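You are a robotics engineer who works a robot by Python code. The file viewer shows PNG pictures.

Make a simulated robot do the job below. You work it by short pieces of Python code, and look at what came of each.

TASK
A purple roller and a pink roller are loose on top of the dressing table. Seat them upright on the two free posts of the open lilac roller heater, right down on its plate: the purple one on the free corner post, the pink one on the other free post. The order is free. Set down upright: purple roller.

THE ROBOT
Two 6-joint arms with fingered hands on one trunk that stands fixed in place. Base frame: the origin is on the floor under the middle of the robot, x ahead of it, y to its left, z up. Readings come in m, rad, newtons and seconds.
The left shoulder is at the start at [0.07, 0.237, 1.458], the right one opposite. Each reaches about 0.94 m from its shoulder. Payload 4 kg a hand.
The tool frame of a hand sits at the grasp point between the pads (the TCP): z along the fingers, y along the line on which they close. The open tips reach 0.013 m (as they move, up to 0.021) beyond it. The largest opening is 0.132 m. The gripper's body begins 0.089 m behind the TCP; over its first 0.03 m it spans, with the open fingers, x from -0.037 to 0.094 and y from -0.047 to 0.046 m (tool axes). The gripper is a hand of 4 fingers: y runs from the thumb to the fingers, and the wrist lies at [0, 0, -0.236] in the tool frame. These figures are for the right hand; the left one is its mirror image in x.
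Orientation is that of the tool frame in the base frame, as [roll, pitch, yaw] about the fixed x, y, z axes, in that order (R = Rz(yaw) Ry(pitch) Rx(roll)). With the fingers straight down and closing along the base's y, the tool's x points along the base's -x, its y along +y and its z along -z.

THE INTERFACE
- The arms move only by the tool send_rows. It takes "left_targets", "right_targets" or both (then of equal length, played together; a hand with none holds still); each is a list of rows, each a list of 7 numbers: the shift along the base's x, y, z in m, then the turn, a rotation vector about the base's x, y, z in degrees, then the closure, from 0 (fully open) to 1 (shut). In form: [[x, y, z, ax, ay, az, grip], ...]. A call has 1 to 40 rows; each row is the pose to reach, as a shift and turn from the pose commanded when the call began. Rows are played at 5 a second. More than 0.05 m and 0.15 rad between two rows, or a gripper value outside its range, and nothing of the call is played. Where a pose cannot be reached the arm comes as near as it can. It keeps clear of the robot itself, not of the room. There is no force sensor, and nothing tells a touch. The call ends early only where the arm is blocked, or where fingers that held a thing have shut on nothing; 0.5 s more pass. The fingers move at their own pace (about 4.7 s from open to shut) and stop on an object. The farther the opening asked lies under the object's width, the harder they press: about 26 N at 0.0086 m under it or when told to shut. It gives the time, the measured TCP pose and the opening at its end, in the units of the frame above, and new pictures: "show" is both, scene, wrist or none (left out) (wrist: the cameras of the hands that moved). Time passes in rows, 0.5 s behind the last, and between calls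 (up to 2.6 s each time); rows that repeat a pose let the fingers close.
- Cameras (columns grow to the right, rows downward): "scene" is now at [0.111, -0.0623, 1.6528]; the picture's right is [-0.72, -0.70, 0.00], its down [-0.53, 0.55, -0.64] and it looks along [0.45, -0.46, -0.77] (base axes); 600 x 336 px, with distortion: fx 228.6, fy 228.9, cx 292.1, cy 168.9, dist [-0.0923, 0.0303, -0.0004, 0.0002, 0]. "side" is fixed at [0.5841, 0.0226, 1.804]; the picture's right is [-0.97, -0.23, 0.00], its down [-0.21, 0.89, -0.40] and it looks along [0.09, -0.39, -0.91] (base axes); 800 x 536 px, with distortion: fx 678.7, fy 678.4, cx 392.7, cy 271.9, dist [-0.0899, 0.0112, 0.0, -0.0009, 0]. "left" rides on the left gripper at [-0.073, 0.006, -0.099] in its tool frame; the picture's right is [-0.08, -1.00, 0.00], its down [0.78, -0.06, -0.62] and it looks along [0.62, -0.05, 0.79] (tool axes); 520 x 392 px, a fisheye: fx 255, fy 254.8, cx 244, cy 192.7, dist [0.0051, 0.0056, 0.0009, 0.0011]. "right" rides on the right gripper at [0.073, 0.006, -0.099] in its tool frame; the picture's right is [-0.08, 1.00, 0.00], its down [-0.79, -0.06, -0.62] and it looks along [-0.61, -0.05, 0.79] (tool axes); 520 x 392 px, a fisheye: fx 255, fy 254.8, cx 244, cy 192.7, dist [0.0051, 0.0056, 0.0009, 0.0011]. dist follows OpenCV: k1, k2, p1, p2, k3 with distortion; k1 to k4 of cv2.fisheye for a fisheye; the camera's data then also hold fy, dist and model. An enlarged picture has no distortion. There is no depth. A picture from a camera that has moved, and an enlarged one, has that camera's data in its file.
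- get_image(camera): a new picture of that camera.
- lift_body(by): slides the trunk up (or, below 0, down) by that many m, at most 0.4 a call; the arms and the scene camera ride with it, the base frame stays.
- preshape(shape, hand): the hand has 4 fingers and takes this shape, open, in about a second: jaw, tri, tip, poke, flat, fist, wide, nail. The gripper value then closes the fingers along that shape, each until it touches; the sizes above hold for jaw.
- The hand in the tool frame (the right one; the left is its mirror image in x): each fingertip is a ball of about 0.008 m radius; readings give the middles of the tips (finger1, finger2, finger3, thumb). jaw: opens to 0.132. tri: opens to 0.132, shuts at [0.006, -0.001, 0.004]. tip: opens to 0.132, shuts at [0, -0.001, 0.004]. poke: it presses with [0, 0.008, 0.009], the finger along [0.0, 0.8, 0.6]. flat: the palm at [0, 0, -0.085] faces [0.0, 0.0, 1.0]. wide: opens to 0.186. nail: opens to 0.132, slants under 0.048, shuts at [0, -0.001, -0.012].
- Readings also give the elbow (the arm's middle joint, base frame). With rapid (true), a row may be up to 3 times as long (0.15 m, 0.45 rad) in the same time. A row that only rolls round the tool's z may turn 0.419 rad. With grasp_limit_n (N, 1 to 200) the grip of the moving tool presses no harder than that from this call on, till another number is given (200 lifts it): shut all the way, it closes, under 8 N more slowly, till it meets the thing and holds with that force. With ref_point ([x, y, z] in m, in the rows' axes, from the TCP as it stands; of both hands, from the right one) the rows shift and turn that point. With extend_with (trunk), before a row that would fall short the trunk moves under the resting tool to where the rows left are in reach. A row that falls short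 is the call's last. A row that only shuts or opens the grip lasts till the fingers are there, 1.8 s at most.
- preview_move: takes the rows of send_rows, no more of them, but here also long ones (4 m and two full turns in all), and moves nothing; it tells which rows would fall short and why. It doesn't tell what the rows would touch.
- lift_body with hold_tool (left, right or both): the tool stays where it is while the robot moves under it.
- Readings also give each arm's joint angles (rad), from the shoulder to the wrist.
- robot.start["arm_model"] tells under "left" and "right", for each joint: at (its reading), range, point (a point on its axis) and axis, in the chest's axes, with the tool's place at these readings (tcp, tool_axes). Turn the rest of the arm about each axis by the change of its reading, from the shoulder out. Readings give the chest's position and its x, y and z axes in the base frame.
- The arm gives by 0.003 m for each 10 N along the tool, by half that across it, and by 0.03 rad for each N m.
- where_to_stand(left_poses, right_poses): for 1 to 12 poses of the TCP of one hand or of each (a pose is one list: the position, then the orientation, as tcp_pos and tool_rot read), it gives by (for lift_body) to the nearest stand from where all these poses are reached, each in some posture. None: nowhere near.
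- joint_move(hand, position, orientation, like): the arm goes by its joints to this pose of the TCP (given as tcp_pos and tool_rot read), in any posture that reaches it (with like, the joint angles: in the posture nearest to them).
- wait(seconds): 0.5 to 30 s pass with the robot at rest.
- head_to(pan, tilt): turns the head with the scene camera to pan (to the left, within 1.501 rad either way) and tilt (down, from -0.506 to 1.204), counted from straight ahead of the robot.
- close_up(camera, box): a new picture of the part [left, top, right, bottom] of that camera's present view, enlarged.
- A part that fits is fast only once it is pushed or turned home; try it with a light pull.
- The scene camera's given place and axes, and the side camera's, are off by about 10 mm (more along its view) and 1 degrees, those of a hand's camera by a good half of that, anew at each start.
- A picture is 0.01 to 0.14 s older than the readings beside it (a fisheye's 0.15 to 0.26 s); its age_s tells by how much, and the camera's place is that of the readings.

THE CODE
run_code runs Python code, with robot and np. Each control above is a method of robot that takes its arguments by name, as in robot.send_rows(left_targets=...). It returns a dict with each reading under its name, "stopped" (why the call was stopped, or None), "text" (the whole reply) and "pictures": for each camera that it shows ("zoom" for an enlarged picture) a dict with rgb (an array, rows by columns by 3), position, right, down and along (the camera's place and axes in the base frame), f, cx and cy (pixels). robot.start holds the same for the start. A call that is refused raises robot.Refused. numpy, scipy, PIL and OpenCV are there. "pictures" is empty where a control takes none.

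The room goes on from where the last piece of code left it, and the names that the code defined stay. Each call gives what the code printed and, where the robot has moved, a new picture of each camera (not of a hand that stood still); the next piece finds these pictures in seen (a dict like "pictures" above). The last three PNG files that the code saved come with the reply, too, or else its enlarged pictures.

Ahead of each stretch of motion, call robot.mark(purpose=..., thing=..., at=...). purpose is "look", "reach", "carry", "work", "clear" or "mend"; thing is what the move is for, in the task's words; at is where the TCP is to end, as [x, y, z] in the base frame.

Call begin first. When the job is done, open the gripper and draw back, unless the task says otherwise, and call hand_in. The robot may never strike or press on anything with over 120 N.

Request:
begin()

```text
The code runs in /workdir/runs/start0.
time: 0.0
left_tcp_pos: [0.6989, 0.2357, 1.0739]
left_tool_rot: [-3.141, 0.001, -3.141]
left_grip_width: 0.132
left_shape: jaw
left_fingertips: [[-0.023, 0.0739, 0.0056], [0.0006, 0.0744, 0.0059], [0.0234, 0.0752, 0.005], [-0.001, -0.0756, 0.0039]]
left_joint angles: [0.859, 0.0, 0.0, 0.991, 0.0, -1.85, 1.571]
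left_elbow: [0.3608, 0.236, 1.244]
right_tcp_pos: [0.4371, -0.3764, 1.0023]
right_tool_rot: [3.14, -0.001, 3.141]
right_grip_width: 0.1317
right_shape: jaw
right_fingertips: [[0.0237, 0.0735, 0.0048], [-0.0005, 0.0744, 0.0044], [-0.0227, 0.0742, 0.0052], [0.0006, -0.0744, 0.0037]]
right_joint angles: [0.024, 0.552, 0.0, 1.936, 0.588, -1.902, -1.372]
right_elbow: [0.108, -0.4264, 1.1516]
trunk travel left (down, up): [-0.94, 0.0]
chest position: [0.0003, 0.0004, 1.4559]
chest axes: [[1.0, 0.0, -0.0003], [0.0, 1.0, 0.0], [0.0003, 0.0, 1.0]]
head pan, tilt: [-0.799, 0.873]
at 0 s; pictures: scene, right, left, side
```

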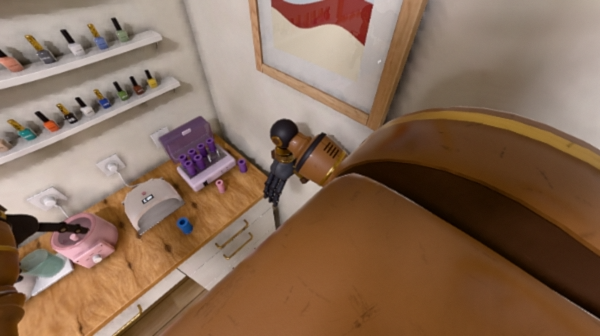

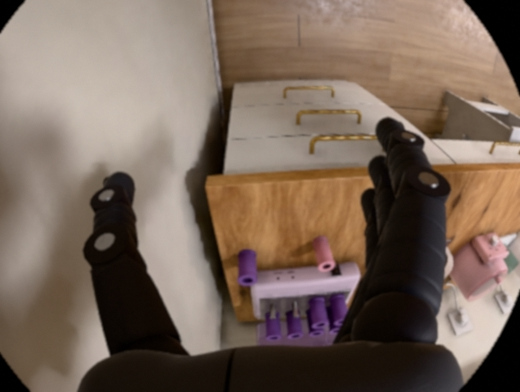

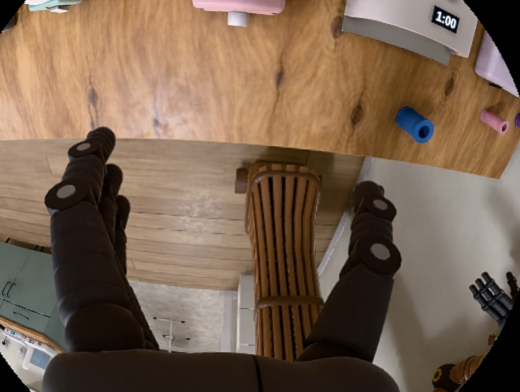

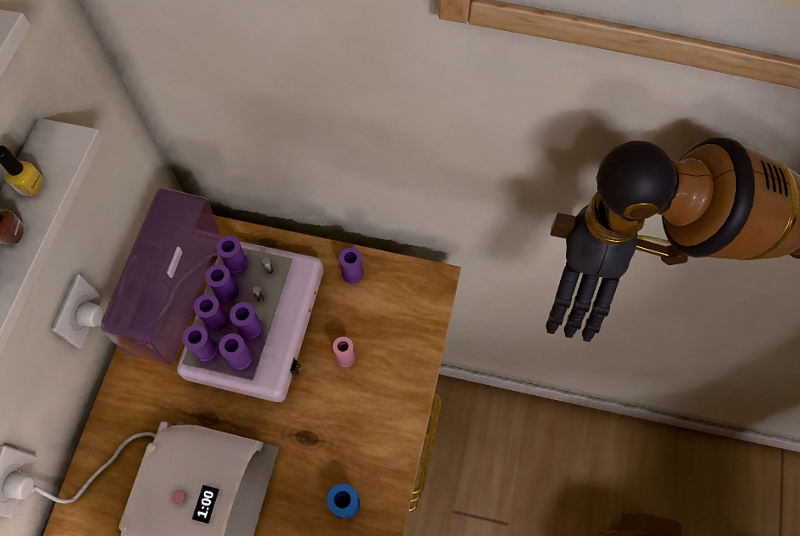

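```python
from PIL import Image
import cv2, json
S=robot.start
print(S.keys())
for k,p in S['pictures'].items():
    print(k,{a:(b if a!='rgb' else b.shape) for a,b in p.items()})
print(S['arm_model'])
z1=robot.close_up(camera='side',box=[170,210,390,410])
z2=robot.close_up(camera='right',box=[220,220,370,350])
z3=robot.close_up(camera='scene',box=[160,115,260,200])
for i,z in enumerate([z1,z2,z3]):
    p=z['pictures']['zoom']
    print({a:(b if a!='rgb' else b.shape) for a,b in p.items()})
```

```text
dict_keys(['stopped', 'text', 'time', 'left_tcp_pos', 'left_tool_rot', 'left_grip_width', 'left_shape', 'left_fingertips', 'left_joint angles', 'left_elbow', 'right_tcp_pos', 'right_tool_rot', 'right_grip_width', 'right_shape', 'right_fingertips', 'right_joint angles', 'right_elbow', 'trunk travel left (down, up)', 'chest position', 'chest axes', 'head pan, tilt', 'pictures', 'arm_model'])
scene {'position': array([ 0.111 , -0.0623,  1.6528]), 'right': array([-7.175e-01, -6.966e-01,  2.000e-04]), 'down': array([-0.5336,  0.5494, -0.643 ]), 'along': array([ 0.4478, -0.4615, -0.7659]), 'f': 228.6, 'cx': 292.1, 'cy': 168.9, 'fy': 228.9, 'dist': array([-0.0923,  0.0303, -0.0004,  0.0002,  0.    ]), 'model': 'radial', 'age_s': 0.025, 'rgb': (336, 600, 3)}
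right {'position': array([ 0.3643, -0.3711,  1.1011]), 'right': array([ 7.71e-02,  9.97e-01, -1.00e-04]), 'down': array([ 0.7856, -0.0607,  0.6158]), 'along': array([ 0.614 , -0.0476, -0.7878]), 'f': 255.0, 'cx': 244.0, 'cy': 192.7, 'fy': 254.8, 'dist': array([0.0051, 0.0056, 0.0009, 0.0011]), 'model': 'fisheye', 'age_s': 0.221, 'rgb': (392, 520, 3)}
left {'position': array([0.7741, 0.2419, 1.1746]), 'right': array([ 0.0766, -0.9971, -0.0011]), 'down': array([-0.7852, -0.061 ,  0.6162]), 'along': array([-0.6145, -0.0464, -0.7875]), 'f': 255.0, 'cx': 244.0, 'cy': 192.7, 'fy': 254.8, 'dist': array([0.0051, 0.0056, 0.0009, 0.0011]), 'model': 'fisheye', 'age_s': 0.248, 'rgb': (392, 520, 3)}
side {'position': array([0.5841, 0.0226, 1.804 ]), 'right': array([-0.9742, -0.2258,  0.    ]), 'down': array([-0.2064,  0.8908, -0.4049]), 'along': array([ 0.0914, -0.3944, -0.9144]), 'f': 678.7, 'cx': 392.7, 'cy': 271.9, 'fy': 678.4, 'dist': array([-0.0899,  0.0112,  0.    , -0.0009,  0.    ]), 'model': 'radial', 'age_s': 0.07, 'rgb': (536, 800, 3)}
{'left': {'at': [0.85835, 0.0, 0.0, 0.99222, 0.0, -1.85057, 1.5708], 'range': [[-1.15192, 2.96706], [-0.40143, 2.56563], [0.0, 0.0], [0.03491, 2.51327], [-2.86234, 2.86234], [-2.00713, 2.00713], [-3.00197, 3.00197]], 'point': [[0.0695, 0.1638, 0.0003], [0.0695, 0.2368, 0.0003], [0.1509, 0.2368, -0.07], [0.3613, 0.2368, -0.2102], [0.475, 0.2368, -0.21], [0.6982, 0.2368, -0.1458], [0.6982, 0.2368, -0.2008]], 'axis': [[0.0, -1.0, 0.0], [0.6534, 0.0, 0.757], [0.0, 0.0, 0.0], [0.0, -1.0, 0.0], [-0.961, 0.0, -0.2765], [0.0, -1.0, -0.0001], [-0.0003, -0.0001, 1.0]], 'slides': [False, False, False, False, False, False, False], 'tcp': [0.6983, 0.2368, -0.3822], 'tool_axes': [[-1.0, 0.0, -0.0003], [0.0, 1.0, 0.0001], [0.0003, 0.0001, -1.0]]}, 'right':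 {'at': [0.02356, 0.55205, 0.0, 1.93487, 0.58765, -1.90189, -1.372], 'range': [[-1.15192, 2.96706], [-0.40143, 2.56563], [0.0, 0.0], [0.03491, 2.51327], [-2.86234, 2.86234], [-2.00713, 2.00713], [-3.00197, 3.00197]], 'point': [[0.0695, -0.1637, 0.0003], [0.0695, -0.2367, 0.0003], [0.0717, -0.2931, -0.0912], [0.1081, -0.4246, -0.304], [0.2211, -0.4195, -0.2931], [0.4364, -0.3762, -0.2175], [0.4365, -0.3762, -0.2725]], 'axis': [[0.0, -1.0, 0.0], [-0.9997, 0.0, -0.0239], [0.0, 0.0, 0.0], [-0.0125, -0.8514, 0.5243], [0.927, 0.1867, 0.3254], [0.1974, -0.9803, 0.0], [0.0004, 0.0, -1.0]], 'slides': [False, False, False, False, False, False, False], 'tcp': [0.4365, -0.3762, -0.4538], 'tool_axes': [[-1.0, 0.0, -0.0004], [0.0, 1.0, 0.0], [0.0004, 0.0, -1.0]]}}
{'position': array([0.5841, 0.0226, 1.804 ]), 'right': array([-0.9742, -0.2258,  0.    ]), 'down': array([-0.2064,  0.8908, -0.4049]), 'along': array([ 0.0914, -0.3944, -0.9144]), 'f': 1802.0, 'cx': 702.8, 'cy': 166.0, 'age_s': 0.07, 'rgb': (538, 800, 3)}
{'position': array([ 0.3643, -0.3711,  1.1011]), 'right': array([ 7.71e-02,  9.97e-01, -1.00e-04]), 'down': array([ 0.7856, -0.0607,  0.6158]), 'along': array([ 0.614 , -0.0476, -0.7878]), 'f': 708.4, 'cx': 76.5, 'cy': -55.4, 'age_s': 0.221, 'rgb': (520, 520, 3)}
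{'position': array([ 0.111 , -0.0623,  1.6528]), 'right': array([-7.175e-01, -6.966e-01,  2.000e-04]), 'down': array([-0.5336,  0.5494, -0.643 ]), 'along': array([ 0.4478, -0.4615, -0.7659]), 'f': 864.7, 'cx': 619.3, 'cy': 210.5, 'age_s': 0.025, 'rgb': (332, 600, 3)}
at 0 s; pictures: 002_zoom.png, 003_zoom.png, 004_zoom.png
```

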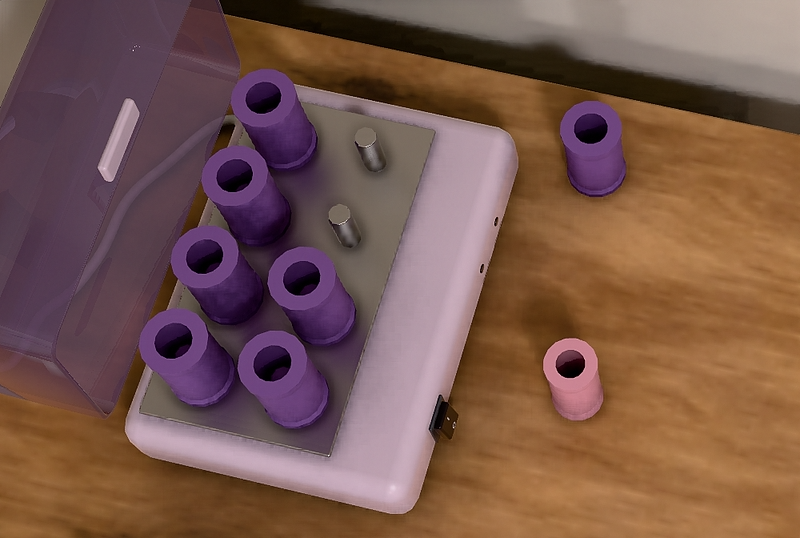

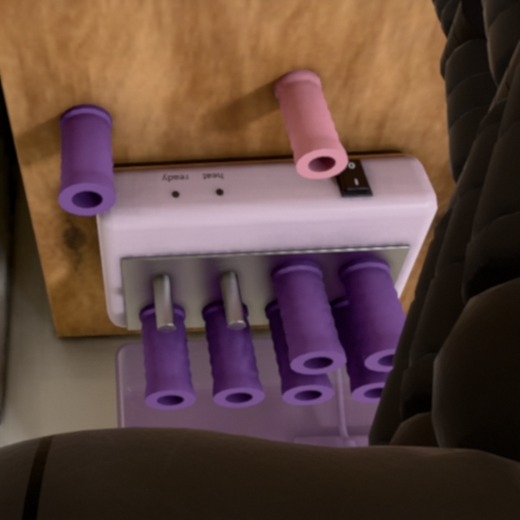

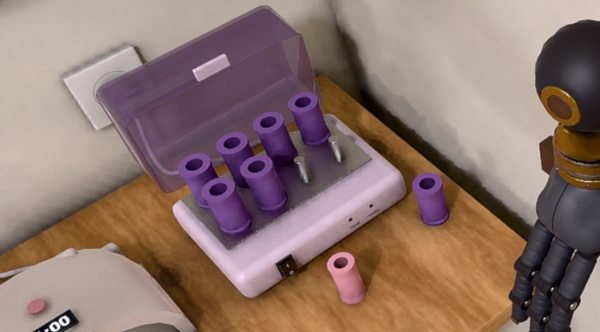

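```python
Z1,Z2,Z3=[z['pictures']['zoom'] for z in (z1,z2,z3)]
def ray(p,u,v):
    fy=p.get('fy',p['f'])
    K=np.array([[p['f'],0,p['cx']],[0,fy,p['cy']],[0,0,1.]])
    pt=np.array([[[u,v]]],float)
    if p.get('model')=='fisheye': x,y=cv2.fisheye.undistortPoints(pt,K,np.array(p['dist']))[0,0]
    elif p.get('model')=='radial': x,y=cv2.undistortPoints(pt,K,np.array(p['dist']))[0,0]
    else: x,y=(u-p['cx'])/p['f'],(v-p['cy'])/fy
    d=x*p['right']+y*p['down']+p['along']
    return np.array(p['position']),d/np.linalg.norm(d)
def tri(rays):
    A=np.zeros((3,3));b=np.zeros(3)
    for o,d in rays:
        M=np.eye(3)-np.outer(d,d);A+=M;b+=M@o
    X=np.linalg.solve(A,b)
    return X,[round(np.linalg.norm(np.cross(X-o,d)),4) for o,d in rays]
def atz(p,u,v,z):
    o,d=ray(p,u,v);return o+d*(z-o[2])/d[2]
np.set_printoptions(precision=4,suppress=True)
obs={'purple':[(590.5,127.5),(87.5,199),(428,183)],
'pink':[(570.5,363),(321.5,163),(341,262.5)],
'postA':[(365.5,137),(166,328),(334,139)],
'postB':[(339.5,214),(237,325),(300,159)],
'f3':[(301,277),(319,362.5),(257,167)],
'f4':[(272,363),None,(217.5,189.5)],
'b1':[(263,96),(170.5,401),(303,102)],
'b2':[(234,174),(239.5,398),(269,123)],
'b3':[(204.5,256),(308,395),(233,143)],
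'b4':[(173.5,340),None,(194.5,165)]}
for k,o in obs.items():
    rs=[ray(p,*uv) for p,uv in zip((Z1,Z2,Z3),o) if uv]
    print(k,*tri(rs), tri(rs[:2])[0])
P=S['pictures']
print('corner',tri([ray(P['side'],461,267),ray(P['right'],206,186)]))
za=robot.close_up(camera='side',box=[200,225,334,315])['pictures']['zoom']
zb=robot.close_up(camera='side',box=[280,240,414,375])['pictures']['zoom']
zc=robot.close_up(camera='scene',box=[170,135,270,195])['pictures']['zoom']
```

```text
purple [ 0.7509 -0.3953  0.8671] [np.float64(0.0064), np.float64(0.0087), np.float64(0.0142)] [ 0.7474 -0.3941  0.8591]
pink [ 0.7275 -0.2569  0.8646] [np.float64(0.0073), np.float64(0.008), np.float64(0.0135)] [ 0.7237 -0.2561  0.8566]
postA [ 0.8691 -0.3501  0.8916] [np.float64(0.0071), np.float64(0.0085), np.float64(0.0146)] [ 0.865  -0.3491  0.884 ]
postB [ 0.8693 -0.3025  0.8915] [np.float64(0.0074), np.float64(0.0088), np.float64(0.015)] [ 0.8652 -0.3014  0.8835]
f3 [ 0.8706 -0.2544  0.9153] [np.float64(0.0068), np.float64(0.0084), np.float64(0.014)] [ 0.8665 -0.2535  0.9078]
f4 [ 0.8538 -0.1991  0.9493] [np.float64(0.0049), np.float64(0.0049)] [ 0.8538 -0.1991  0.9493]
b1 [ 0.924  -0.3501  0.9168] [np.float64(0.007), np.float64(0.0089), np.float64(0.0149)] [ 0.9196 -0.3491  0.9092]
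b2 [ 0.9241 -0.3023  0.9156] [np.float64(0.0066), np.float64(0.0084), np.float64(0.014)] [ 0.9202 -0.3013  0.9084]
b3 [ 0.9245 -0.2547  0.915 ] [np.float64(0.0073), np.float64(0.0085), np.float64(0.0146)] [ 0.9206 -0.2536  0.9073]
b4 [ 0.9057 -0.1997  0.9487] [np.float64(0.005), np.float64(0.005)] [ 0.9057 -0.1997  0.9487]
corner (array([ 0.5785, -0.4426,  0.8044]), [np.float64(0.0007), np.float64(0.0007)])
at 0 s; pictures: 005_zoom.png, 006_zoom.png, 007_zoom.png
```

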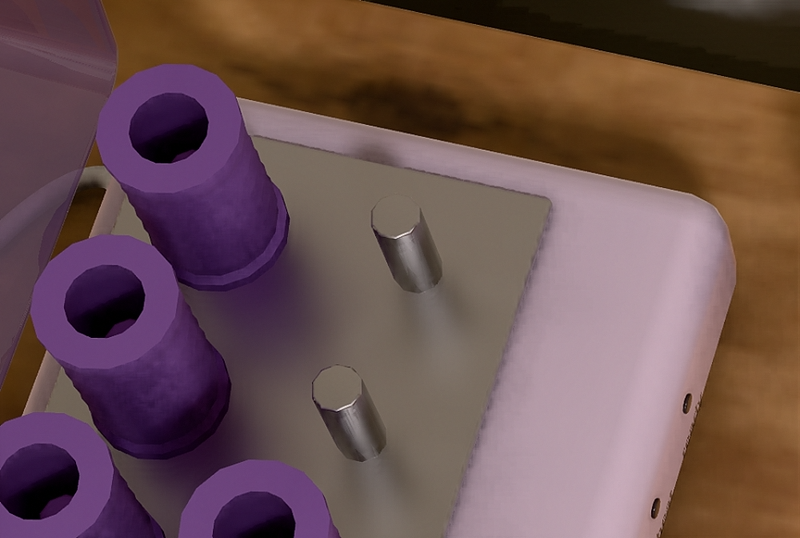

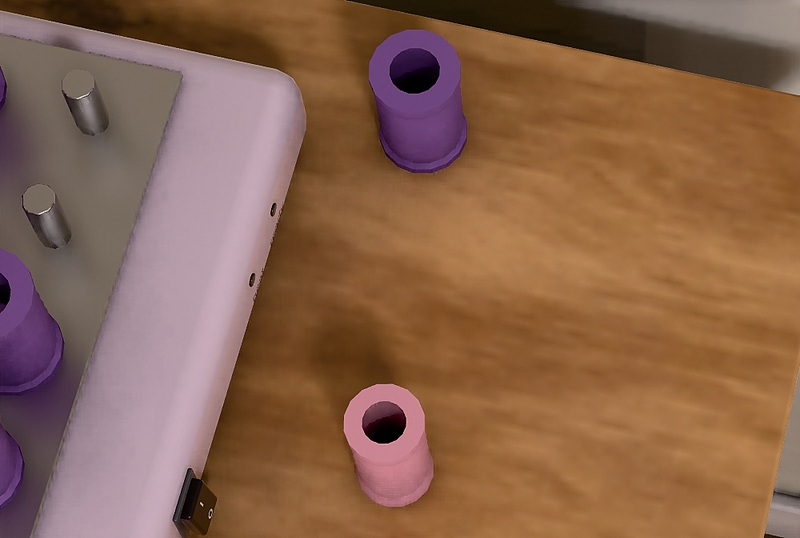

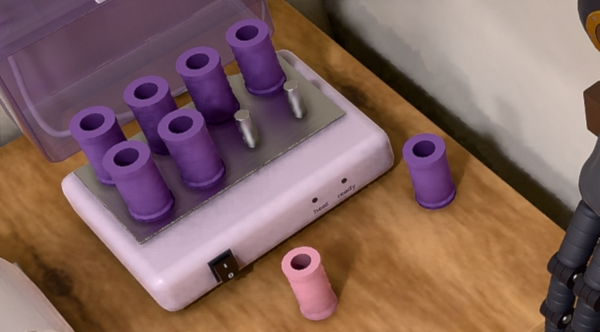

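```python
print('frame corner',tri([ray(P['side'],440,18),ray(P['scene'],258,69)]))
for uv in [(445,375),(600,408),(795,452)]:
    print('baseboard bottom',atz(P['side'],*uv,0))
for uv in [(213,5),(218,60),(222,110)]:
    print('baseboard bottom R',atz(P['right'],*uv,0))
for uv in [(365,160),(340,220),(318,265)]:
    print('baseboard bottom L',atz(P['left'],*uv,0))
from scipy.spatial.transform import Rotation as Rot
def Rtool(pitch,yaw):
    R0=np.diag([-1.,1,-1])
    return Rot.from_euler('z',yaw,degrees=True).as_matrix()@Rot.from_euler('y',-pitch,degrees=True).as_matrix()@R0
def rpy(R): return list(Rot.from_matrix(R).as_euler('xyz'))
print(Rtool(45,0))
for pitch in (35,40,45,55):
  for yaw in (0,20,30):
    poses=[[0.724,-0.256,0.85]+rpy(Rtool(pitch,0)),[0.747,-0.394,0.85]+rpy(Rtool(pitch,-10)),[0.865,-0.301,0.96]+rpy(Rtool(pitch,yaw)),[0.865,-0.301,0.89]+rpy(Rtool(pitch,yaw)),[0.865,-0.349,0.96]+rpy(Rtool(pitch,yaw)),[0.865,-0.349,0.89]+rpy(Rtool(pitch,yaw))]
    r=robot.where_to_stand(right_poses=poses)
    print(pitch,yaw,r['text'])
Image.fromarray(P['scene']['rgb']).resize((1500,840),Image.LANCZOS).save('s.png')
zz=robot.close_up(camera='side',box=[520,120,800,360])['pictures']['zoom']
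Image.fromarray(zz['rgb']).save('h.png')
```

```text
frame corner (array([ 0.6474, -0.461 ,  1.3236]), [np.float64(0.008), np.float64(0.008)])
baseboard bottom [ 0.5557 -0.4877  0.    ]
baseboard bottom [ 0.1279 -0.4901  0.    ]
baseboard bottom [-0.4135 -0.4829  0.    ]
baseboard bottom R [ 0.2746 -0.487   0.    ]
baseboard bottom R [ 0.5128 -0.4915  0.    ]
baseboard bottom R [ 0.7429 -0.4999  0.    ]
baseboard bottom L [ 0.1486 -0.5003  0.    ]
baseboard bottom L [-0.3259 -0.4917  0.    ]
baseboard bottom L [-0.8363 -0.4804  0.    ]
[[-0.7071  0.      0.7071]
 [ 0.      1.      0.    ]
 [-0.7071  0.     -0.7071]]
35 0 by: None
35 20 by: None
35 30 by: None
40 0 by: -0.3
40 20 by: None
40 30 by: None
45 0 by: -0.3
45 20 by: -0.4
45 30 by: None
55 0 by: -0.4
55 20 by: -0.4
55 30 by: -0.4
at 0 s; pictures: scene, side, s.png, h.png
```

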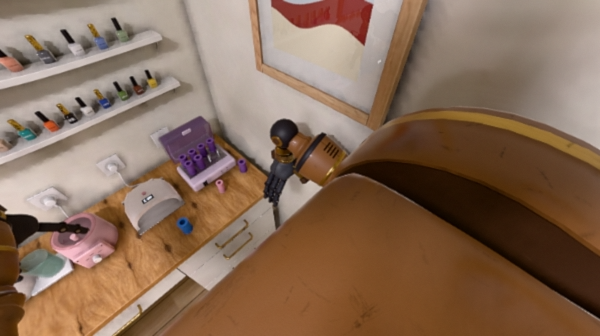

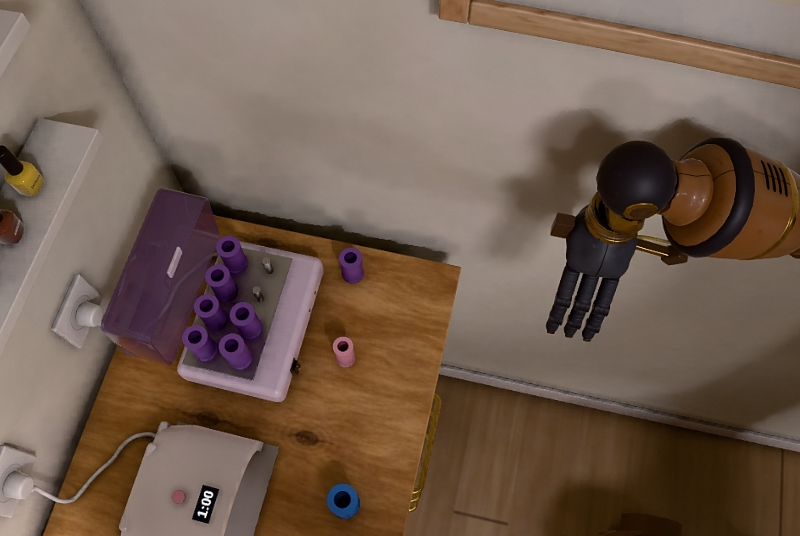

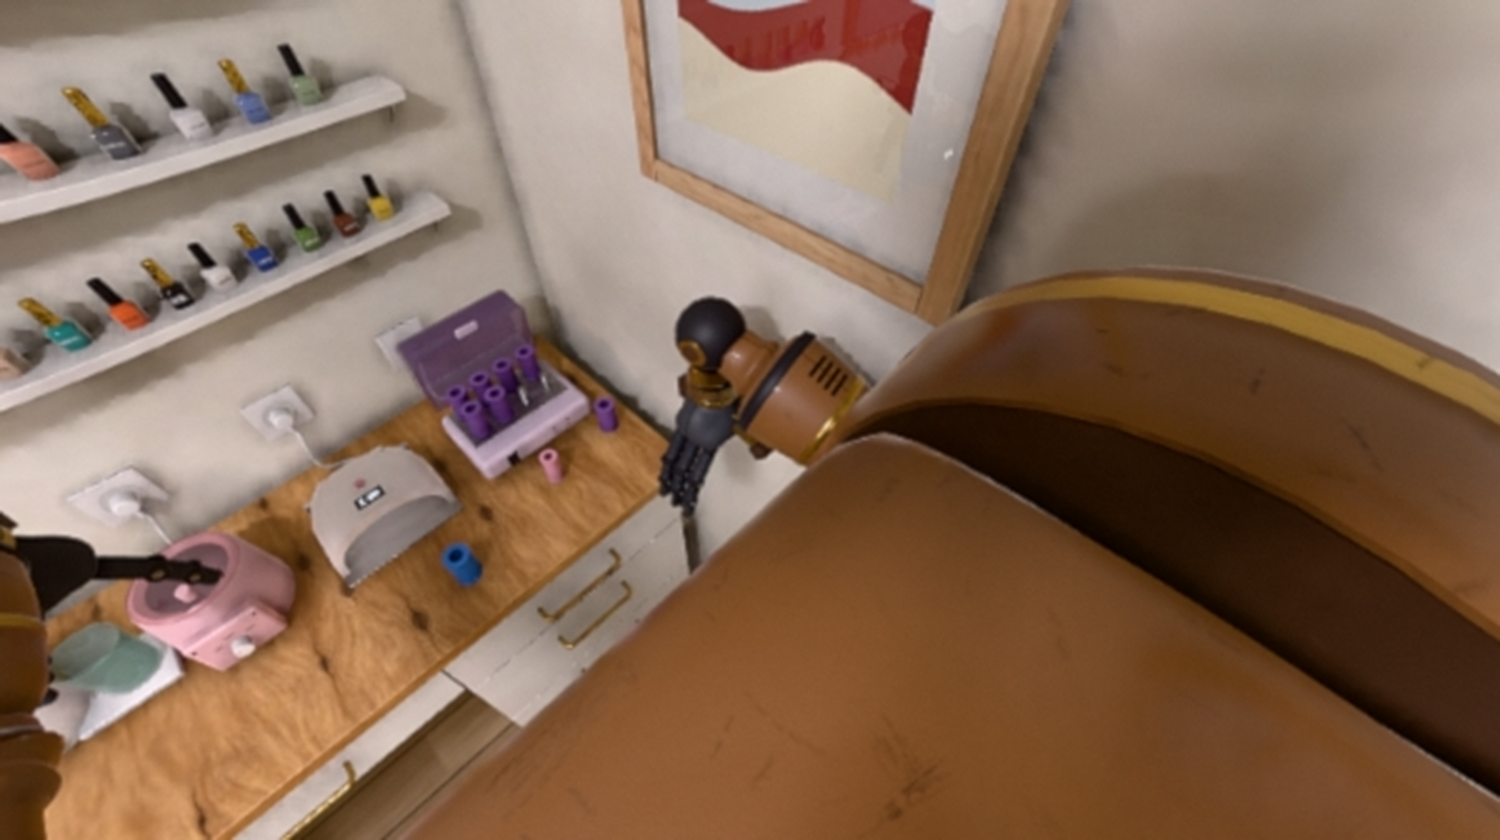

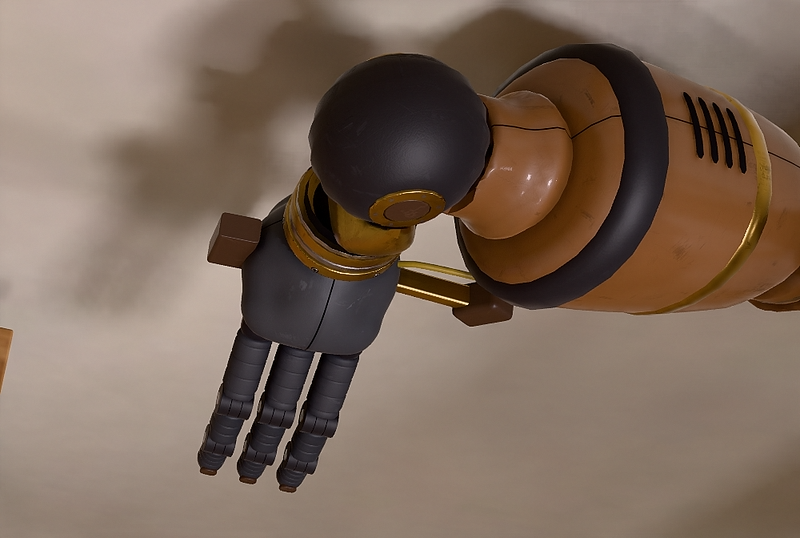

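```python
from scipy.optimize import least_squares
AM=S['arm_model']['right']
def fk(q,chest_z,AM=AM):
    pts=np.array(AM['point'],float);ax=np.array(AM['axis'],float)
    tcp=np.array(AM['tcp'],float);R=np.array(AM['tool_axes'],float).T
    for i in range(7):
        if np.linalg.norm(ax[i])<.5: continue
        Q=Rot.from_rotvec(ax[i]/np.linalg.norm(ax[i])*(q[i]-AM['at'][i])).as_matrix()
        o=pts[i].copy()
        pts[i+1:]=(pts[i+1:]-o)@Q.T+o;ax[i+1:]=ax[i+1:]@Q.T
        tcp=Q@(tcp-o)+o;R=Q@R
    off=np.array([0,0,chest_z])
    return tcp+off,R,pts+off
def ik(p,R,cz,q0,AM=AM):
    idx=[0,1,3,4,5,6]
    lo=np.array(AM['range'])[idx,0];hi=np.array(AM['range'])[idx,1]
    def f(x):
        q=np.zeros(7);q[idx]=x
        t,Rr,_=fk(q,cz,AM)
        return np.r_[t-p,0.2*Rot.from_matrix(Rr@R.T).as_rotvec()]
    s=least_squares(f,np.clip(np.array(q0)[idx],lo+1e-4,hi-1e-4),bounds=(lo,hi))
    q=np.zeros(7);q[idx]=s.x
    return q,np.linalg.norm(s.fun)
q0=np.array(S['right_joint angles'])
for cz in (1.456-0.25,1.456-0.32,1.456-0.4):
  for p,pi,ya in [((0.724,-0.256,0.85),50,0),((0.747,-0.394,0.85),50,-10),((0.865,-0.301,0.89),50,25),((0.865,-0.301,0.96),50,25),((0.865,-0.349,0.89),50,20),((0.865,-0.349,0.89),50,0)]:
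    q,e=ik(np.array(p),Rtool(pi,ya),cz,[0.8,0.2,0,1,0.2,-1.2,-1.4])
    t,R,pts=fk(q,cz)
    print(round(cz,3),p,pi,ya,q.round(2),round(e,4),'elb',pts[3].round(3),'wr',pts[5].round(3))
def Rof(r,h='right'): return Rot.from_euler('xyz',r[h+'_tool_rot']).as_matrix()
def toolplane(p,r,u,v,x):
    o,d=ray(p,u,v);R=Rof(r);o=R.T@(o-np.array(r['right_tcp_pos']));d=R.T@d
    return o+d*(x-o[0])/d[0]
for uv,x in [((104,241),.01),((110,195),.009),((119,185),0),((428,181),.033),((405,137),.032),((390,130),.023),((395,320),.028),((145,350),0)]:
    print(uv,toolplane(P['right'],S,*uv,x))
Image.fromarray(P['right']['rgb']).resize((1300,980),Image.LANCZOS).point(lambda v:int(255*(v/255)**0.6)).save('s.png')
```

```text
1.206 (0.724, -0.256, 0.85) 50 0 [ 0.35  0.05  0.    1.67  0.05 -1.15 -1.56] 0.0 elb [ 0.222 -0.256  0.881] wr [ 0.543 -0.256  1.002]
1.206 (0.747, -0.394, 0.85) 50 -10 [ 0.43  0.31  0.    1.5   0.17 -1.07 -1.41] 0.0 elb [ 0.239 -0.346  0.909] wr [ 0.569 -0.363  1.002]
1.206 (0.865, -0.301, 0.89) 50 25 [ 0.91  0.23  0.    0.81  0.67 -1.02 -2.28] 0.0 elb [ 0.364 -0.319  1.017] wr [ 0.701 -0.377  1.042]
1.206 (0.865, -0.301, 0.96) 50 25 [ 0.96  0.24  0.    0.93  0.63 -1.16 -2.18] 0.0 elb [ 0.372 -0.322  1.032] wr [ 0.701 -0.377  1.112]
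1.206 (0.865, -0.349, 0.89) 50 20 [ 0.91  0.28  0.    0.79  0.67 -0.99 -2.24] 0.0 elb [ 0.361 -0.337  1.02 ] wr [ 0.695 -0.411  1.042]
1.206 (0.865, -0.349, 0.89) 50 0 [ 0.82  0.2   0.    0.99  0.24 -0.95 -1.7 ] 0.0 elb [ 0.348 -0.307  0.989] wr [ 0.684 -0.349  1.042]
1.136 (0.724, -0.256, 0.85) 50 0 [ 0.44  0.06  0.    1.77  0.06 -1.33 -1.56] 0.0 elb [ 0.249 -0.258  0.825] wr [ 0.543 -0.256  1.002]
1.136 (0.747, -0.394, 0.85) 50 -10 [ 0.5   0.34  0.    1.6   0.19 -1.24 -1.4 ] 0.0 elb [ 0.259 -0.356  0.855] wr [ 0.569 -0.363  1.002]
1.136 (0.865, -0.301, 0.89) 50 25 [ 0.96  0.24  0.    0.93  0.63 -1.16 -2.18] 0.0 elb [ 0.372 -0.322  0.962] wr [ 0.701 -0.377  1.042]
1.136 (0.865, -0.301, 0.96) 50 25 [ 1.04  0.25  0.    0.98  0.6  -1.28 -2.12] 0.0 elb [ 0.385 -0.324  0.988] wr [ 0.701 -0.377  1.112]
1.136 (0.865, -0.349, 0.89) 50 20 [ 0.96  0.3   0.    0.91  0.63 -1.13 -2.14] 0.0 elb [ 0.368 -0.342  0.965] wr [ 0.695 -0.411  1.042]
1.136 (0.865, -0.349, 0.89) 50 0 [ 0.88  0.21  0.    1.09  0.23 -1.1  -1.68] 0.0 elb [ 0.36  -0.31   0.937] wr [ 0.684 -0.349  1.042]
1.056 (0.724, -0.256, 0.85) 50 0 [ 0.57  0.06  0.    1.83  0.06 -1.52 -1.55] 0.0 elb [ 0.289 -0.26   0.772] wr [ 0.543 -0.256  1.002]
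1.056 (0.747, -0.394, 0.85) 50 -10 [ 0.62  0.36  0.    1.66  0.22 -1.42 -1.4 ] 0.0 elb [ 0.29  -0.363  0.802] wr [ 0.569 -0.363  1.002]
1.056 (0.865, -0.301, 0.89) 50 25 [ 1.06  0.25  0.    0.98  0.59 -1.3  -2.11] 0.0 elb [ 0.388 -0.324  0.913] wr [ 0.701 -0.377  1.042]
1.056 (0.865, -0.301, 0.96) 50 25 [ 1.18  0.25  0.    0.96  0.57 -1.39 -2.07] 0.0 elb [ 0.402 -0.324  0.952] wr [ 0.701 -0.377  1.112]
1.056 (0.865, -0.349, 0.89) 50 20 [ 1.06  0.31  0.    0.96  0.59 -1.27 -2.08] 0.0 elb [ 0.383 -0.344  0.916] wr [ 0.695 -0.411  1.042]
1.056 (0.865, -0.349, 0.89) 50 0 [ 0.99  0.21  0.    1.13  0.22 -1.25 -1.67] 0.0 elb [ 0.379 -0.312  0.889] wr [ 0.684 -0.349  1.042]
(104, 241) [ 0.01   -0.0526 -0.0427]
(110, 195) [ 0.009  -0.0637 -0.0125]
(119, 185) [ 0.     -0.0714  0.0085]
(428, 181) [ 0.033   0.0572 -0.0473]
(405, 137) [ 0.032   0.0669 -0.0163]
(390, 130) [0.023  0.0757 0.0097]
(395, 320) [ 0.028   0.0307 -0.0832]
(145, 350) [-0.     -0.0298 -0.0786]
at 0 s; pictures: s.png
```

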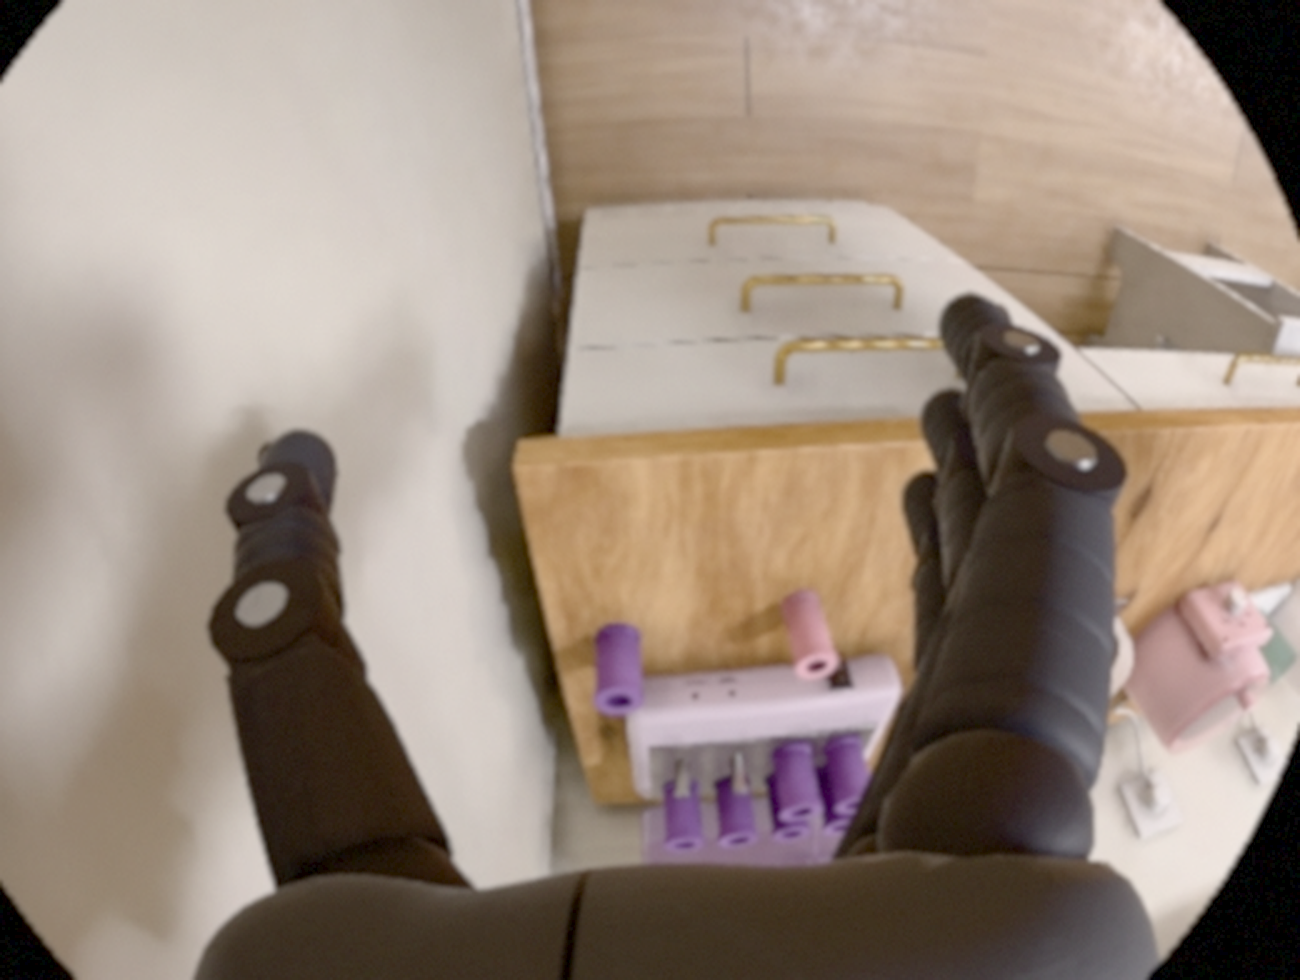

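```python
AL=S['arm_model']['left']
qr=q0.copy();ql=np.array(S['left_joint angles'])
for by in np.arange(0,0.31,0.03):
    cz=1.456-by
    qr,e=ik(np.array(S['right_tcp_pos']),Rtool(0,0),cz,qr)
    ql,el=ik(np.array(S['left_tcp_pos']),Rtool(0,0),cz,ql,AL)
    print(round(by,2),qr.round(2),round(e,4),fk(qr,cz)[2][3].round(3),fk(qr,cz)[2][4].round(3),'|',ql.round(2),round(el,4))
print('wax knob',tri([ray(P['left'],237,22),ray(P['scene'],97,260)]))
print('blue',tri([ray(P['left'],425,131),ray(P['scene'],182.5,222),ray(P['side'],342,499)]))
print('pink',tri([ray(P['left'],505,127),ray(Z1,570.5,363),ray(Z2,321.5,163)]))
for uv in [(10,140),(150,139),(300,149),(498,177)]: print('edge',atz(P['left'],*uv,0.80))
for uv in [(250,165),(320,170),(258,300),(322,305)]: print('stool',atz(P['left'],*uv,0.45),atz(P['left'],*uv,0.0))
```

```text
0.0 [ 0.03  0.55  0.    1.93  0.59 -1.9  -1.37] 0.0 [ 0.109 -0.424  1.152] [ 0.222 -0.419  1.163] | [ 0.86 -0.    0.    0.99 -0.   -1.85  1.57] 0.0
0.03 [ 0.05  0.59  0.    1.98  0.65 -1.96 -1.33] 0.0 [ 0.117 -0.437  1.131] [ 0.229 -0.428  1.15 ] | [ 0.89 -0.    0.    1.03 -0.   -1.92  1.57] 0.0
0.06 [ 0.08  0.64  0.    2.03  0.73 -2.01 -1.27] 0.0015 [ 0.125 -0.452  1.113] [ 0.235 -0.439  1.139] | [ 0.92 -0.    0.    1.06 -0.   -1.98  1.57] 0.0
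0.09 [ 0.1   0.73  0.    2.08  0.84 -2.01 -1.2 ] 0.0068 [ 0.128 -0.475  1.103] [ 0.236 -0.458  1.133] | [ 0.96 -0.    0.    1.06 -0.   -2.01  1.57] 0.0079
0.12 [ 0.13  0.81  0.    2.11  0.95 -2.01 -1.13] 0.0109 [ 0.132 -0.495  1.094] [ 0.239 -0.474  1.129] | [ 1.03 -0.    0.    1.   -0.   -2.01  1.57] 0.0216
0.15 [ 0.16  0.88  0.    2.14  1.06 -2.01 -1.07] 0.0144 [ 0.138 -0.513  1.087] [ 0.242 -0.488  1.125] | [ 1.14 -0.    0.    0.86 -0.   -2.01  1.57] 0.0334
0.18 [ 0.21  0.95  0.    2.17  1.17 -2.01 -1.01] 0.0176 [ 0.143 -0.529  1.08 ] [ 0.245 -0.5    1.122] | [ 1.31 -0.    0.    0.61 -0.   -2.01  1.57] 0.0408
0.21 [ 0.26  1.02  0.    2.18  1.26 -2.01 -0.97] 0.0209 [ 0.148 -0.541  1.072] [ 0.247 -0.51   1.119] | [ 1.45 -0.    0.    0.43 -0.   -2.01  1.57] 0.0433
0.24 [ 0.31  1.08  0.    2.19  1.35 -2.01 -0.93] 0.0246 [ 0.152 -0.552  1.064] [ 0.248 -0.518  1.114] | [ 1.56 -0.    0.    0.3   0.   -2.01  1.57] 0.0429
0.27 [ 0.37  1.13  0.    2.2   1.44 -2.01 -0.9 ] 0.029 [ 0.155 -0.56   1.055] [ 0.248 -0.526  1.109] | [ 1.65 -0.    0.    0.21  0.   -2.01  1.57] 0.0404
0.3 [ 0.44  1.18  0.    2.19  1.52 -2.01 -0.88] 0.0341 [ 0.156 -0.567  1.044] [ 0.247 -0.532  1.103] | [ 1.78 -0.    0.    0.03  0.   -1.95  1.57] 0.0352
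wax knob (array([0.7753, 0.2486, 0.8624]), [np.float64(0.0018), np.float64(0.0018)])
blue (array([ 0.6749, -0.0466,  0.871 ]), [np.float64(0.0053), np.float64(0.0093), np.float64(0.0066)])
pink (array([ 0.724 , -0.2567,  0.859 ]), [np.float64(0.0032), np.float64(0.0031), np.float64(0.0017)])
edge [0.5873 0.7371 0.8   ]
edge [0.5844 0.3869 0.8   ]
edge [0.5822 0.1331 0.8   ]
edge [ 0.5857 -0.4413  0.8   ]
stool [0.3274 0.1882 0.45  ] [0.05   0.1549 0.    ]
stool [ 0.3291 -0.0565  0.45  ] [ 0.0527 -0.2418  0.    ]
stool [-0.5879  0.055   0.45  ] [-1.4338 -0.061   0.    ]
stool [-0.6694 -0.3725  0.45  ] [-1.5659 -0.754   0.    ]
at 0 s; pictures: none, as the robot has not moved
```

```python
cmd={'p':np.array([0.4368,-0.3763,1.0022]),'R':Rtool(0,0),'g':0.0}
def ease(s): return s*s*(3-2*s)
def seg(p0,R0,g0,p1,R1,g1,n,e=True):
    rv=Rot.from_matrix(R1@R0.T).as_rotvec();out=[]
    for i in range(1,n+1):
        s=i/n;t=ease(s) if e else s
        out.append((p0+(np.array(p1)-p0)*t,Rot.from_rotvec(rv*t).as_matrix()@R0,g0+(g1-g0)*s))
    return out
def rows_of(poses):
    return [[*map(float,p-cmd['p']),*map(float,Rot.from_matrix(R@cmd['R'].T).as_rotvec(degrees=True)),float(g)] for p,R,g in poses]
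def check(poses,cz,q):
    for p,R,g in poses:
        q,e=ik(p,R,cz,q);pts=fk(q,cz)[2]
        print(p.round(3),q.round(2),round(e,4),'elb',pts[3].round(3),'wr',pts[5].round(3))
    return q
path1=seg(cmd['p'],cmd['R'],0,[0.62,-0.275,0.98],Rtool(50,8),0.45,12)
q=check(path1,1.456,q0)
for by in (0.09,0.18,0.27): q=check(path1[-1:],1.456-by,q)
ql=np.array(S['left_joint angles'])
for by in (0,0.09,0.18,0.27):
    ql,el=ik(np.array(S['left_tcp_pos']),Rtool(30,0),1.456-by,ql,AL);print(ql.round(2),el,fk(ql,1.456-by,AL)[2][3])
lrows=[[0,0,0,0,-30*ease(i/12),0,0] for i in range(1,13)]
print(robot.preview_move(left_targets=lrows,right_targets=rows_of(path1))['text'])
```

```text
[ 0.44  -0.374  1.002] [ 0.02  0.55  0.    1.94  0.58 -1.89 -1.38] 0.0 elb [ 0.108 -0.423  1.151] wr [ 0.436 -0.375  1.238]
[ 0.45  -0.369  1.001] [ 0.02  0.53  0.    1.94  0.56 -1.85 -1.39] 0.0 elb [ 0.107 -0.418  1.148] wr [ 0.435 -0.37   1.236]
[ 0.465 -0.36   0.999] [ 0.02  0.5   0.    1.95  0.52 -1.78 -1.41] 0.0 elb [ 0.106 -0.41   1.143] wr [ 0.433 -0.363  1.233]
[ 0.484 -0.35   0.996] [ 0.01  0.47  0.    1.95  0.48 -1.69 -1.43] 0.0 elb [ 0.103 -0.399  1.137] wr [ 0.431 -0.355  1.227]
[ 0.506 -0.338  0.994] [-0.    0.43  0.    1.95  0.43 -1.58 -1.46] 0.0 elb [ 0.101 -0.385  1.13 ] wr [ 0.43  -0.345  1.218]
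[ 0.528 -0.326  0.991] [-0.01  0.38  0.    1.93  0.39 -1.46 -1.5 ] 0.0 elb [ 0.098 -0.37   1.123] wr [ 0.429 -0.336  1.205]
[ 0.551 -0.313  0.988] [-0.02  0.33  0.    1.91  0.35 -1.33 -1.54] 0.0 elb [ 0.095 -0.354  1.117] wr [ 0.429 -0.327  1.19 ]
[ 0.573 -0.301  0.986] [-0.02  0.29  0.    1.87  0.32 -1.19 -1.58] 0.0 elb [ 0.094 -0.339  1.112] wr [ 0.431 -0.318  1.174]
[ 0.591 -0.291  0.983] [-0.02  0.25  0.    1.83  0.3  -1.07 -1.63] 0.0 elb [ 0.095 -0.325  1.109] wr [ 0.434 -0.311  1.159]
[ 0.606 -0.283  0.982] [-0.01  0.22  0.    1.79  0.3  -0.97 -1.67] 0.0 elb [ 0.096 -0.315  1.106] wr [ 0.437 -0.305  1.145]
[ 0.616 -0.277  0.98 ] [-0.01  0.2   0.    1.76  0.3  -0.9  -1.69] 0.0 elb [ 0.098 -0.308  1.105] wr [ 0.44  -0.302  1.135]
[ 0.62  -0.275  0.98 ] [-0.01  0.19  0.    1.75  0.3  -0.87 -1.71] 0.0 elb [ 0.099 -0.306  1.105] wr [ 0.441 -0.3    1.132]
[ 0.62  -0.275  0.98 ] [ 0.05  0.25  0.    1.95  0.3  -1.12 -1.61] 0.0 elb [ 0.117 -0.324  1.021] wr [ 0.441 -0.3    1.132]
[ 0.62  -0.275  0.98 ] [ 0.17  0.3   0.    2.1   0.34 -1.36 -1.53] 0.0 elb [ 0.157 -0.343  0.944] wr [ 0.441 -0.3    1.132]
[ 0.62  -0.275  0.98 ] [ 0.35  0.34  0.    2.18  0.4  -1.61 -1.46] 0.0 elb [ 0.215 -0.357  0.88 ] wr [ 0.441 -0.3    1.132]
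[ 0.48 -0.    0.    1.56 -0.   -1.52  1.57] 6.204683385183159e-14 [0.2618 0.2358 1.1522]
[ 0.59 -0.    0.    1.66 -0.   -1.73  1.57] 3.666555139089484e-12 [0.2962 0.2357 1.0869]
[ 0.75 -0.    0.    1.69 -0.   -1.92  1.57] 7.397066585737031e-11 [0.3377 0.2357 1.0365]
[ 0.91 -0.    0.    1.68 -0.   -2.01  1.57] 0.015669874360578324 [0.3715 0.2356 0.9908]
every row is in reach
left fingertips at the last pose, as now bent (base frame): [[0.721, 0.311, 1.082], [0.701, 0.311, 1.071], [0.681, 0.311, 1.059], [0.701, 0.161, 1.071]]
right fingertips at the last pose, as now bent (base frame): [[0.599, -0.203, 0.96], [0.614, -0.201, 0.978], [0.628, -0.199, 0.995], [0.634, -0.349, 0.978]]
at 0 s; pictures: scene, side
```

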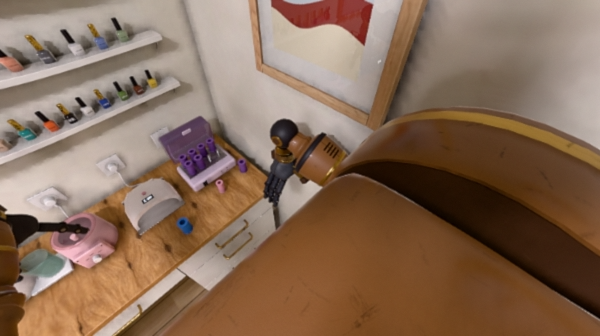

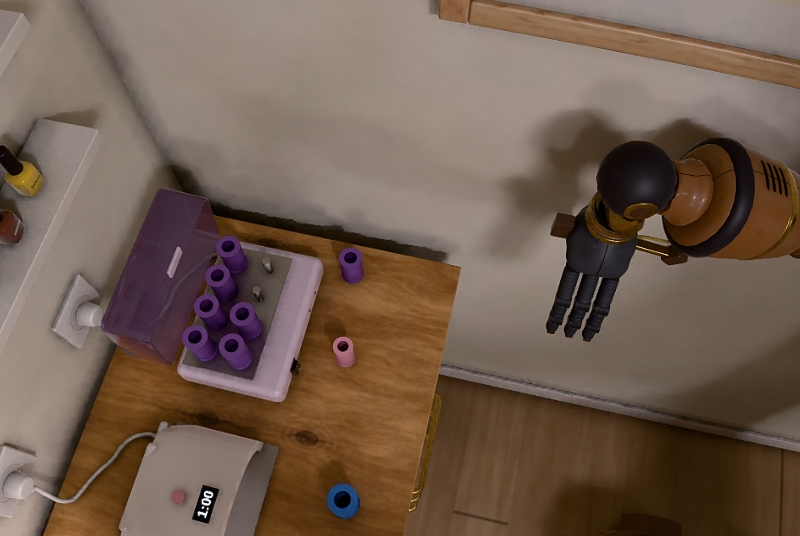

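```python
def zoom(cam,box): return robot.close_up(camera=cam,box=[int(round(b)) for b in box])['pictures']['zoom']
D={}
D['0_right']=zoom('right',[232,230,352,345])
D['0_scene']=zoom('scene',[165,135,265,195])
D['0_side']=zoom('side',[170,228,390,378])
D['0_side_a']=zoom('side',[175,228,309,318])
D['0_side_b']=zoom('side',[165,288,299,378])
robot.mark(purpose='reach',thing='pink roller',at=[0.62,-0.275,0.98])
r=robot.preshape(shape='tip',hand='right')
lrows=[[0,0,0,0,-45*ease(i/12),0,0] for i in range(1,13)]
r=robot.send_rows(left_targets=lrows,right_targets=rows_of(path1))
cmd.update(p=path1[-1][0],R=path1[-1][1],g=path1[-1][2])
print(r['text'])
r1=r
Image.fromarray(D['0_right']['rgb']).save('a.png')
```

```text
time: 3.8
left_tcp_pos: [0.6991, 0.2357, 1.0741]
left_tool_rot: [-3.137, 0.781, -3.14]
left_grip_width: 0.132
left_shape: jaw
left_fingertips: [[-0.023, 0.0739, 0.0056], [0.0006, 0.0744, 0.0059], [0.0234, 0.0752, 0.005], [-0.001, -0.0756, 0.0039]]
left_joint angles: [0.312, 0.002, 0.0, 1.696, 0.005, -1.227, 1.569]
left_elbow: [0.2104, 0.2381, 1.1241]
right_tcp_pos: [0.62, -0.2763, 0.9801]
right_tool_rot: [3.139, 0.872, -3.002]
right_grip_width: 0.0764
right_shape: tip
right_fingertips: [[0.0234, 0.1008, -0.0097], [0.0002, 0.0445, 0.0046], [-0.023, 0.1004, -0.0101], [0.0011, -0.0491, 0.0039]]
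right_joint angles: [-0.007, 0.197, 0.0, 1.749, 0.307, -0.874, -1.707]
right_elbow: [0.1011, -0.3057, 1.1047]
left joints allow a turn about the tool's z of: [4.538, -1.396]
right joints allow a turn about the tool's z of: [4.712, -1.222]
trunk travel left (down, up): [-0.94, 0.0]
chest position: [0.0002, 0.0006, 1.456]
chest axes: [[1.0, 0.0, -0.0003], [0.0, 1.0, -0.0001], [0.0003, 0.0001, 1.0]]
head pan, tilt: [-0.799, 0.873]
at 4 s; pictures: scene, right, left, side, a.png
```

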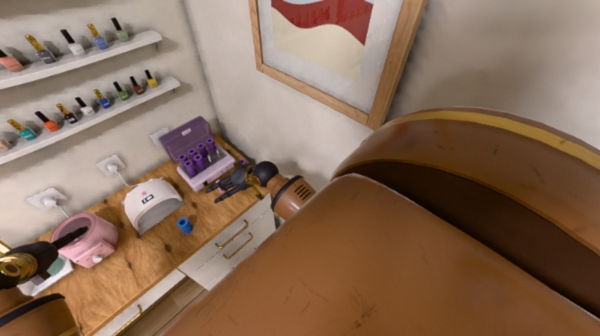

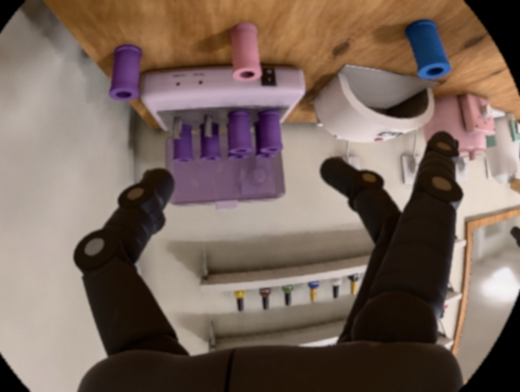

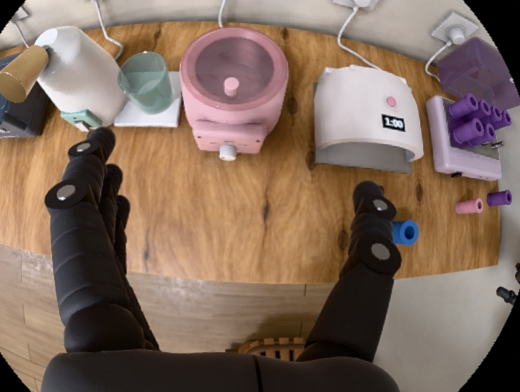

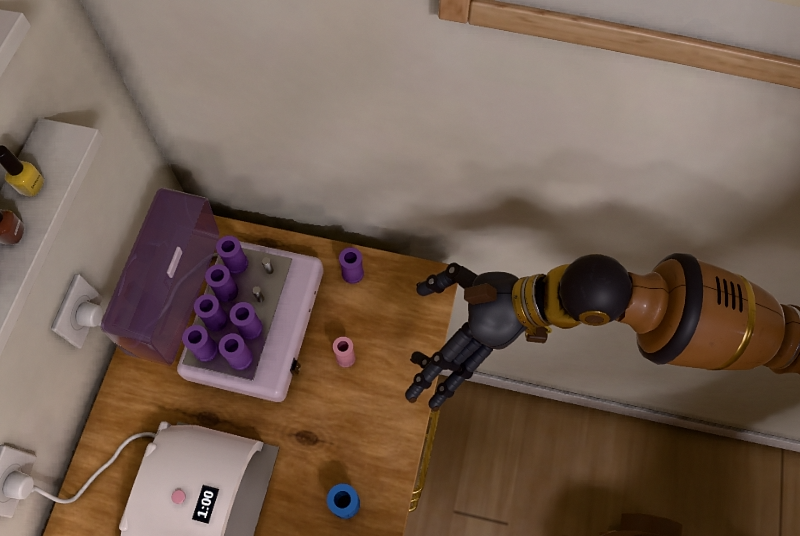

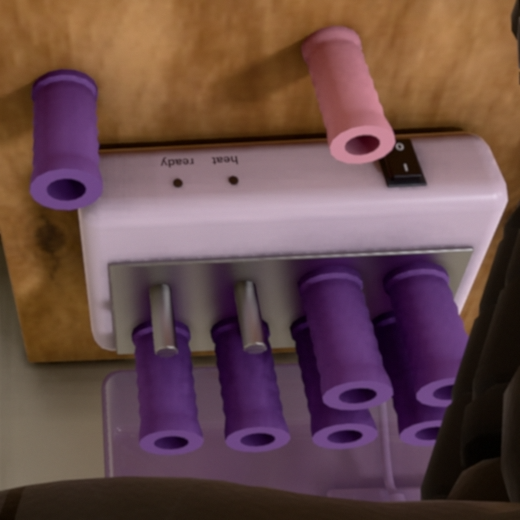

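```python
F1=dict(seen)
D['1_right']=zoom('right',[160,60,300,170])
D['1_right_b']=zoom('right',[100,15,270,125])
D['1_left']=zoom('left',[420,85,519,220])
D['1_sidehand']=zoom('side',[385,250,565,420])
def up(p,s=2,gam=1.0):
    im=Image.fromarray(p['rgb']);im=im.resize((int(im.width*s),int(im.height*s)),Image.BICUBIC)
    return im.point(lambda v:int(255*(v/255)**gam))
def cat(ims,name):
    W=sum(i.width for i in ims);H=max(i.height for i in ims);o=Image.new('RGB',(W,H));x=0
    for i in ims:o.paste(i,(x,0));x+=i.width
    o.save(name)
cat([up(D['1_right'],1,.8),up(D['1_right_b'],1,.8)],'a.png')
up(D['1_left'],1).save('b.png')
up(D['1_sidehand'],1,.6).save('c.png')
```

```text
at 4 s; pictures: a.png, b.png, c.png
```

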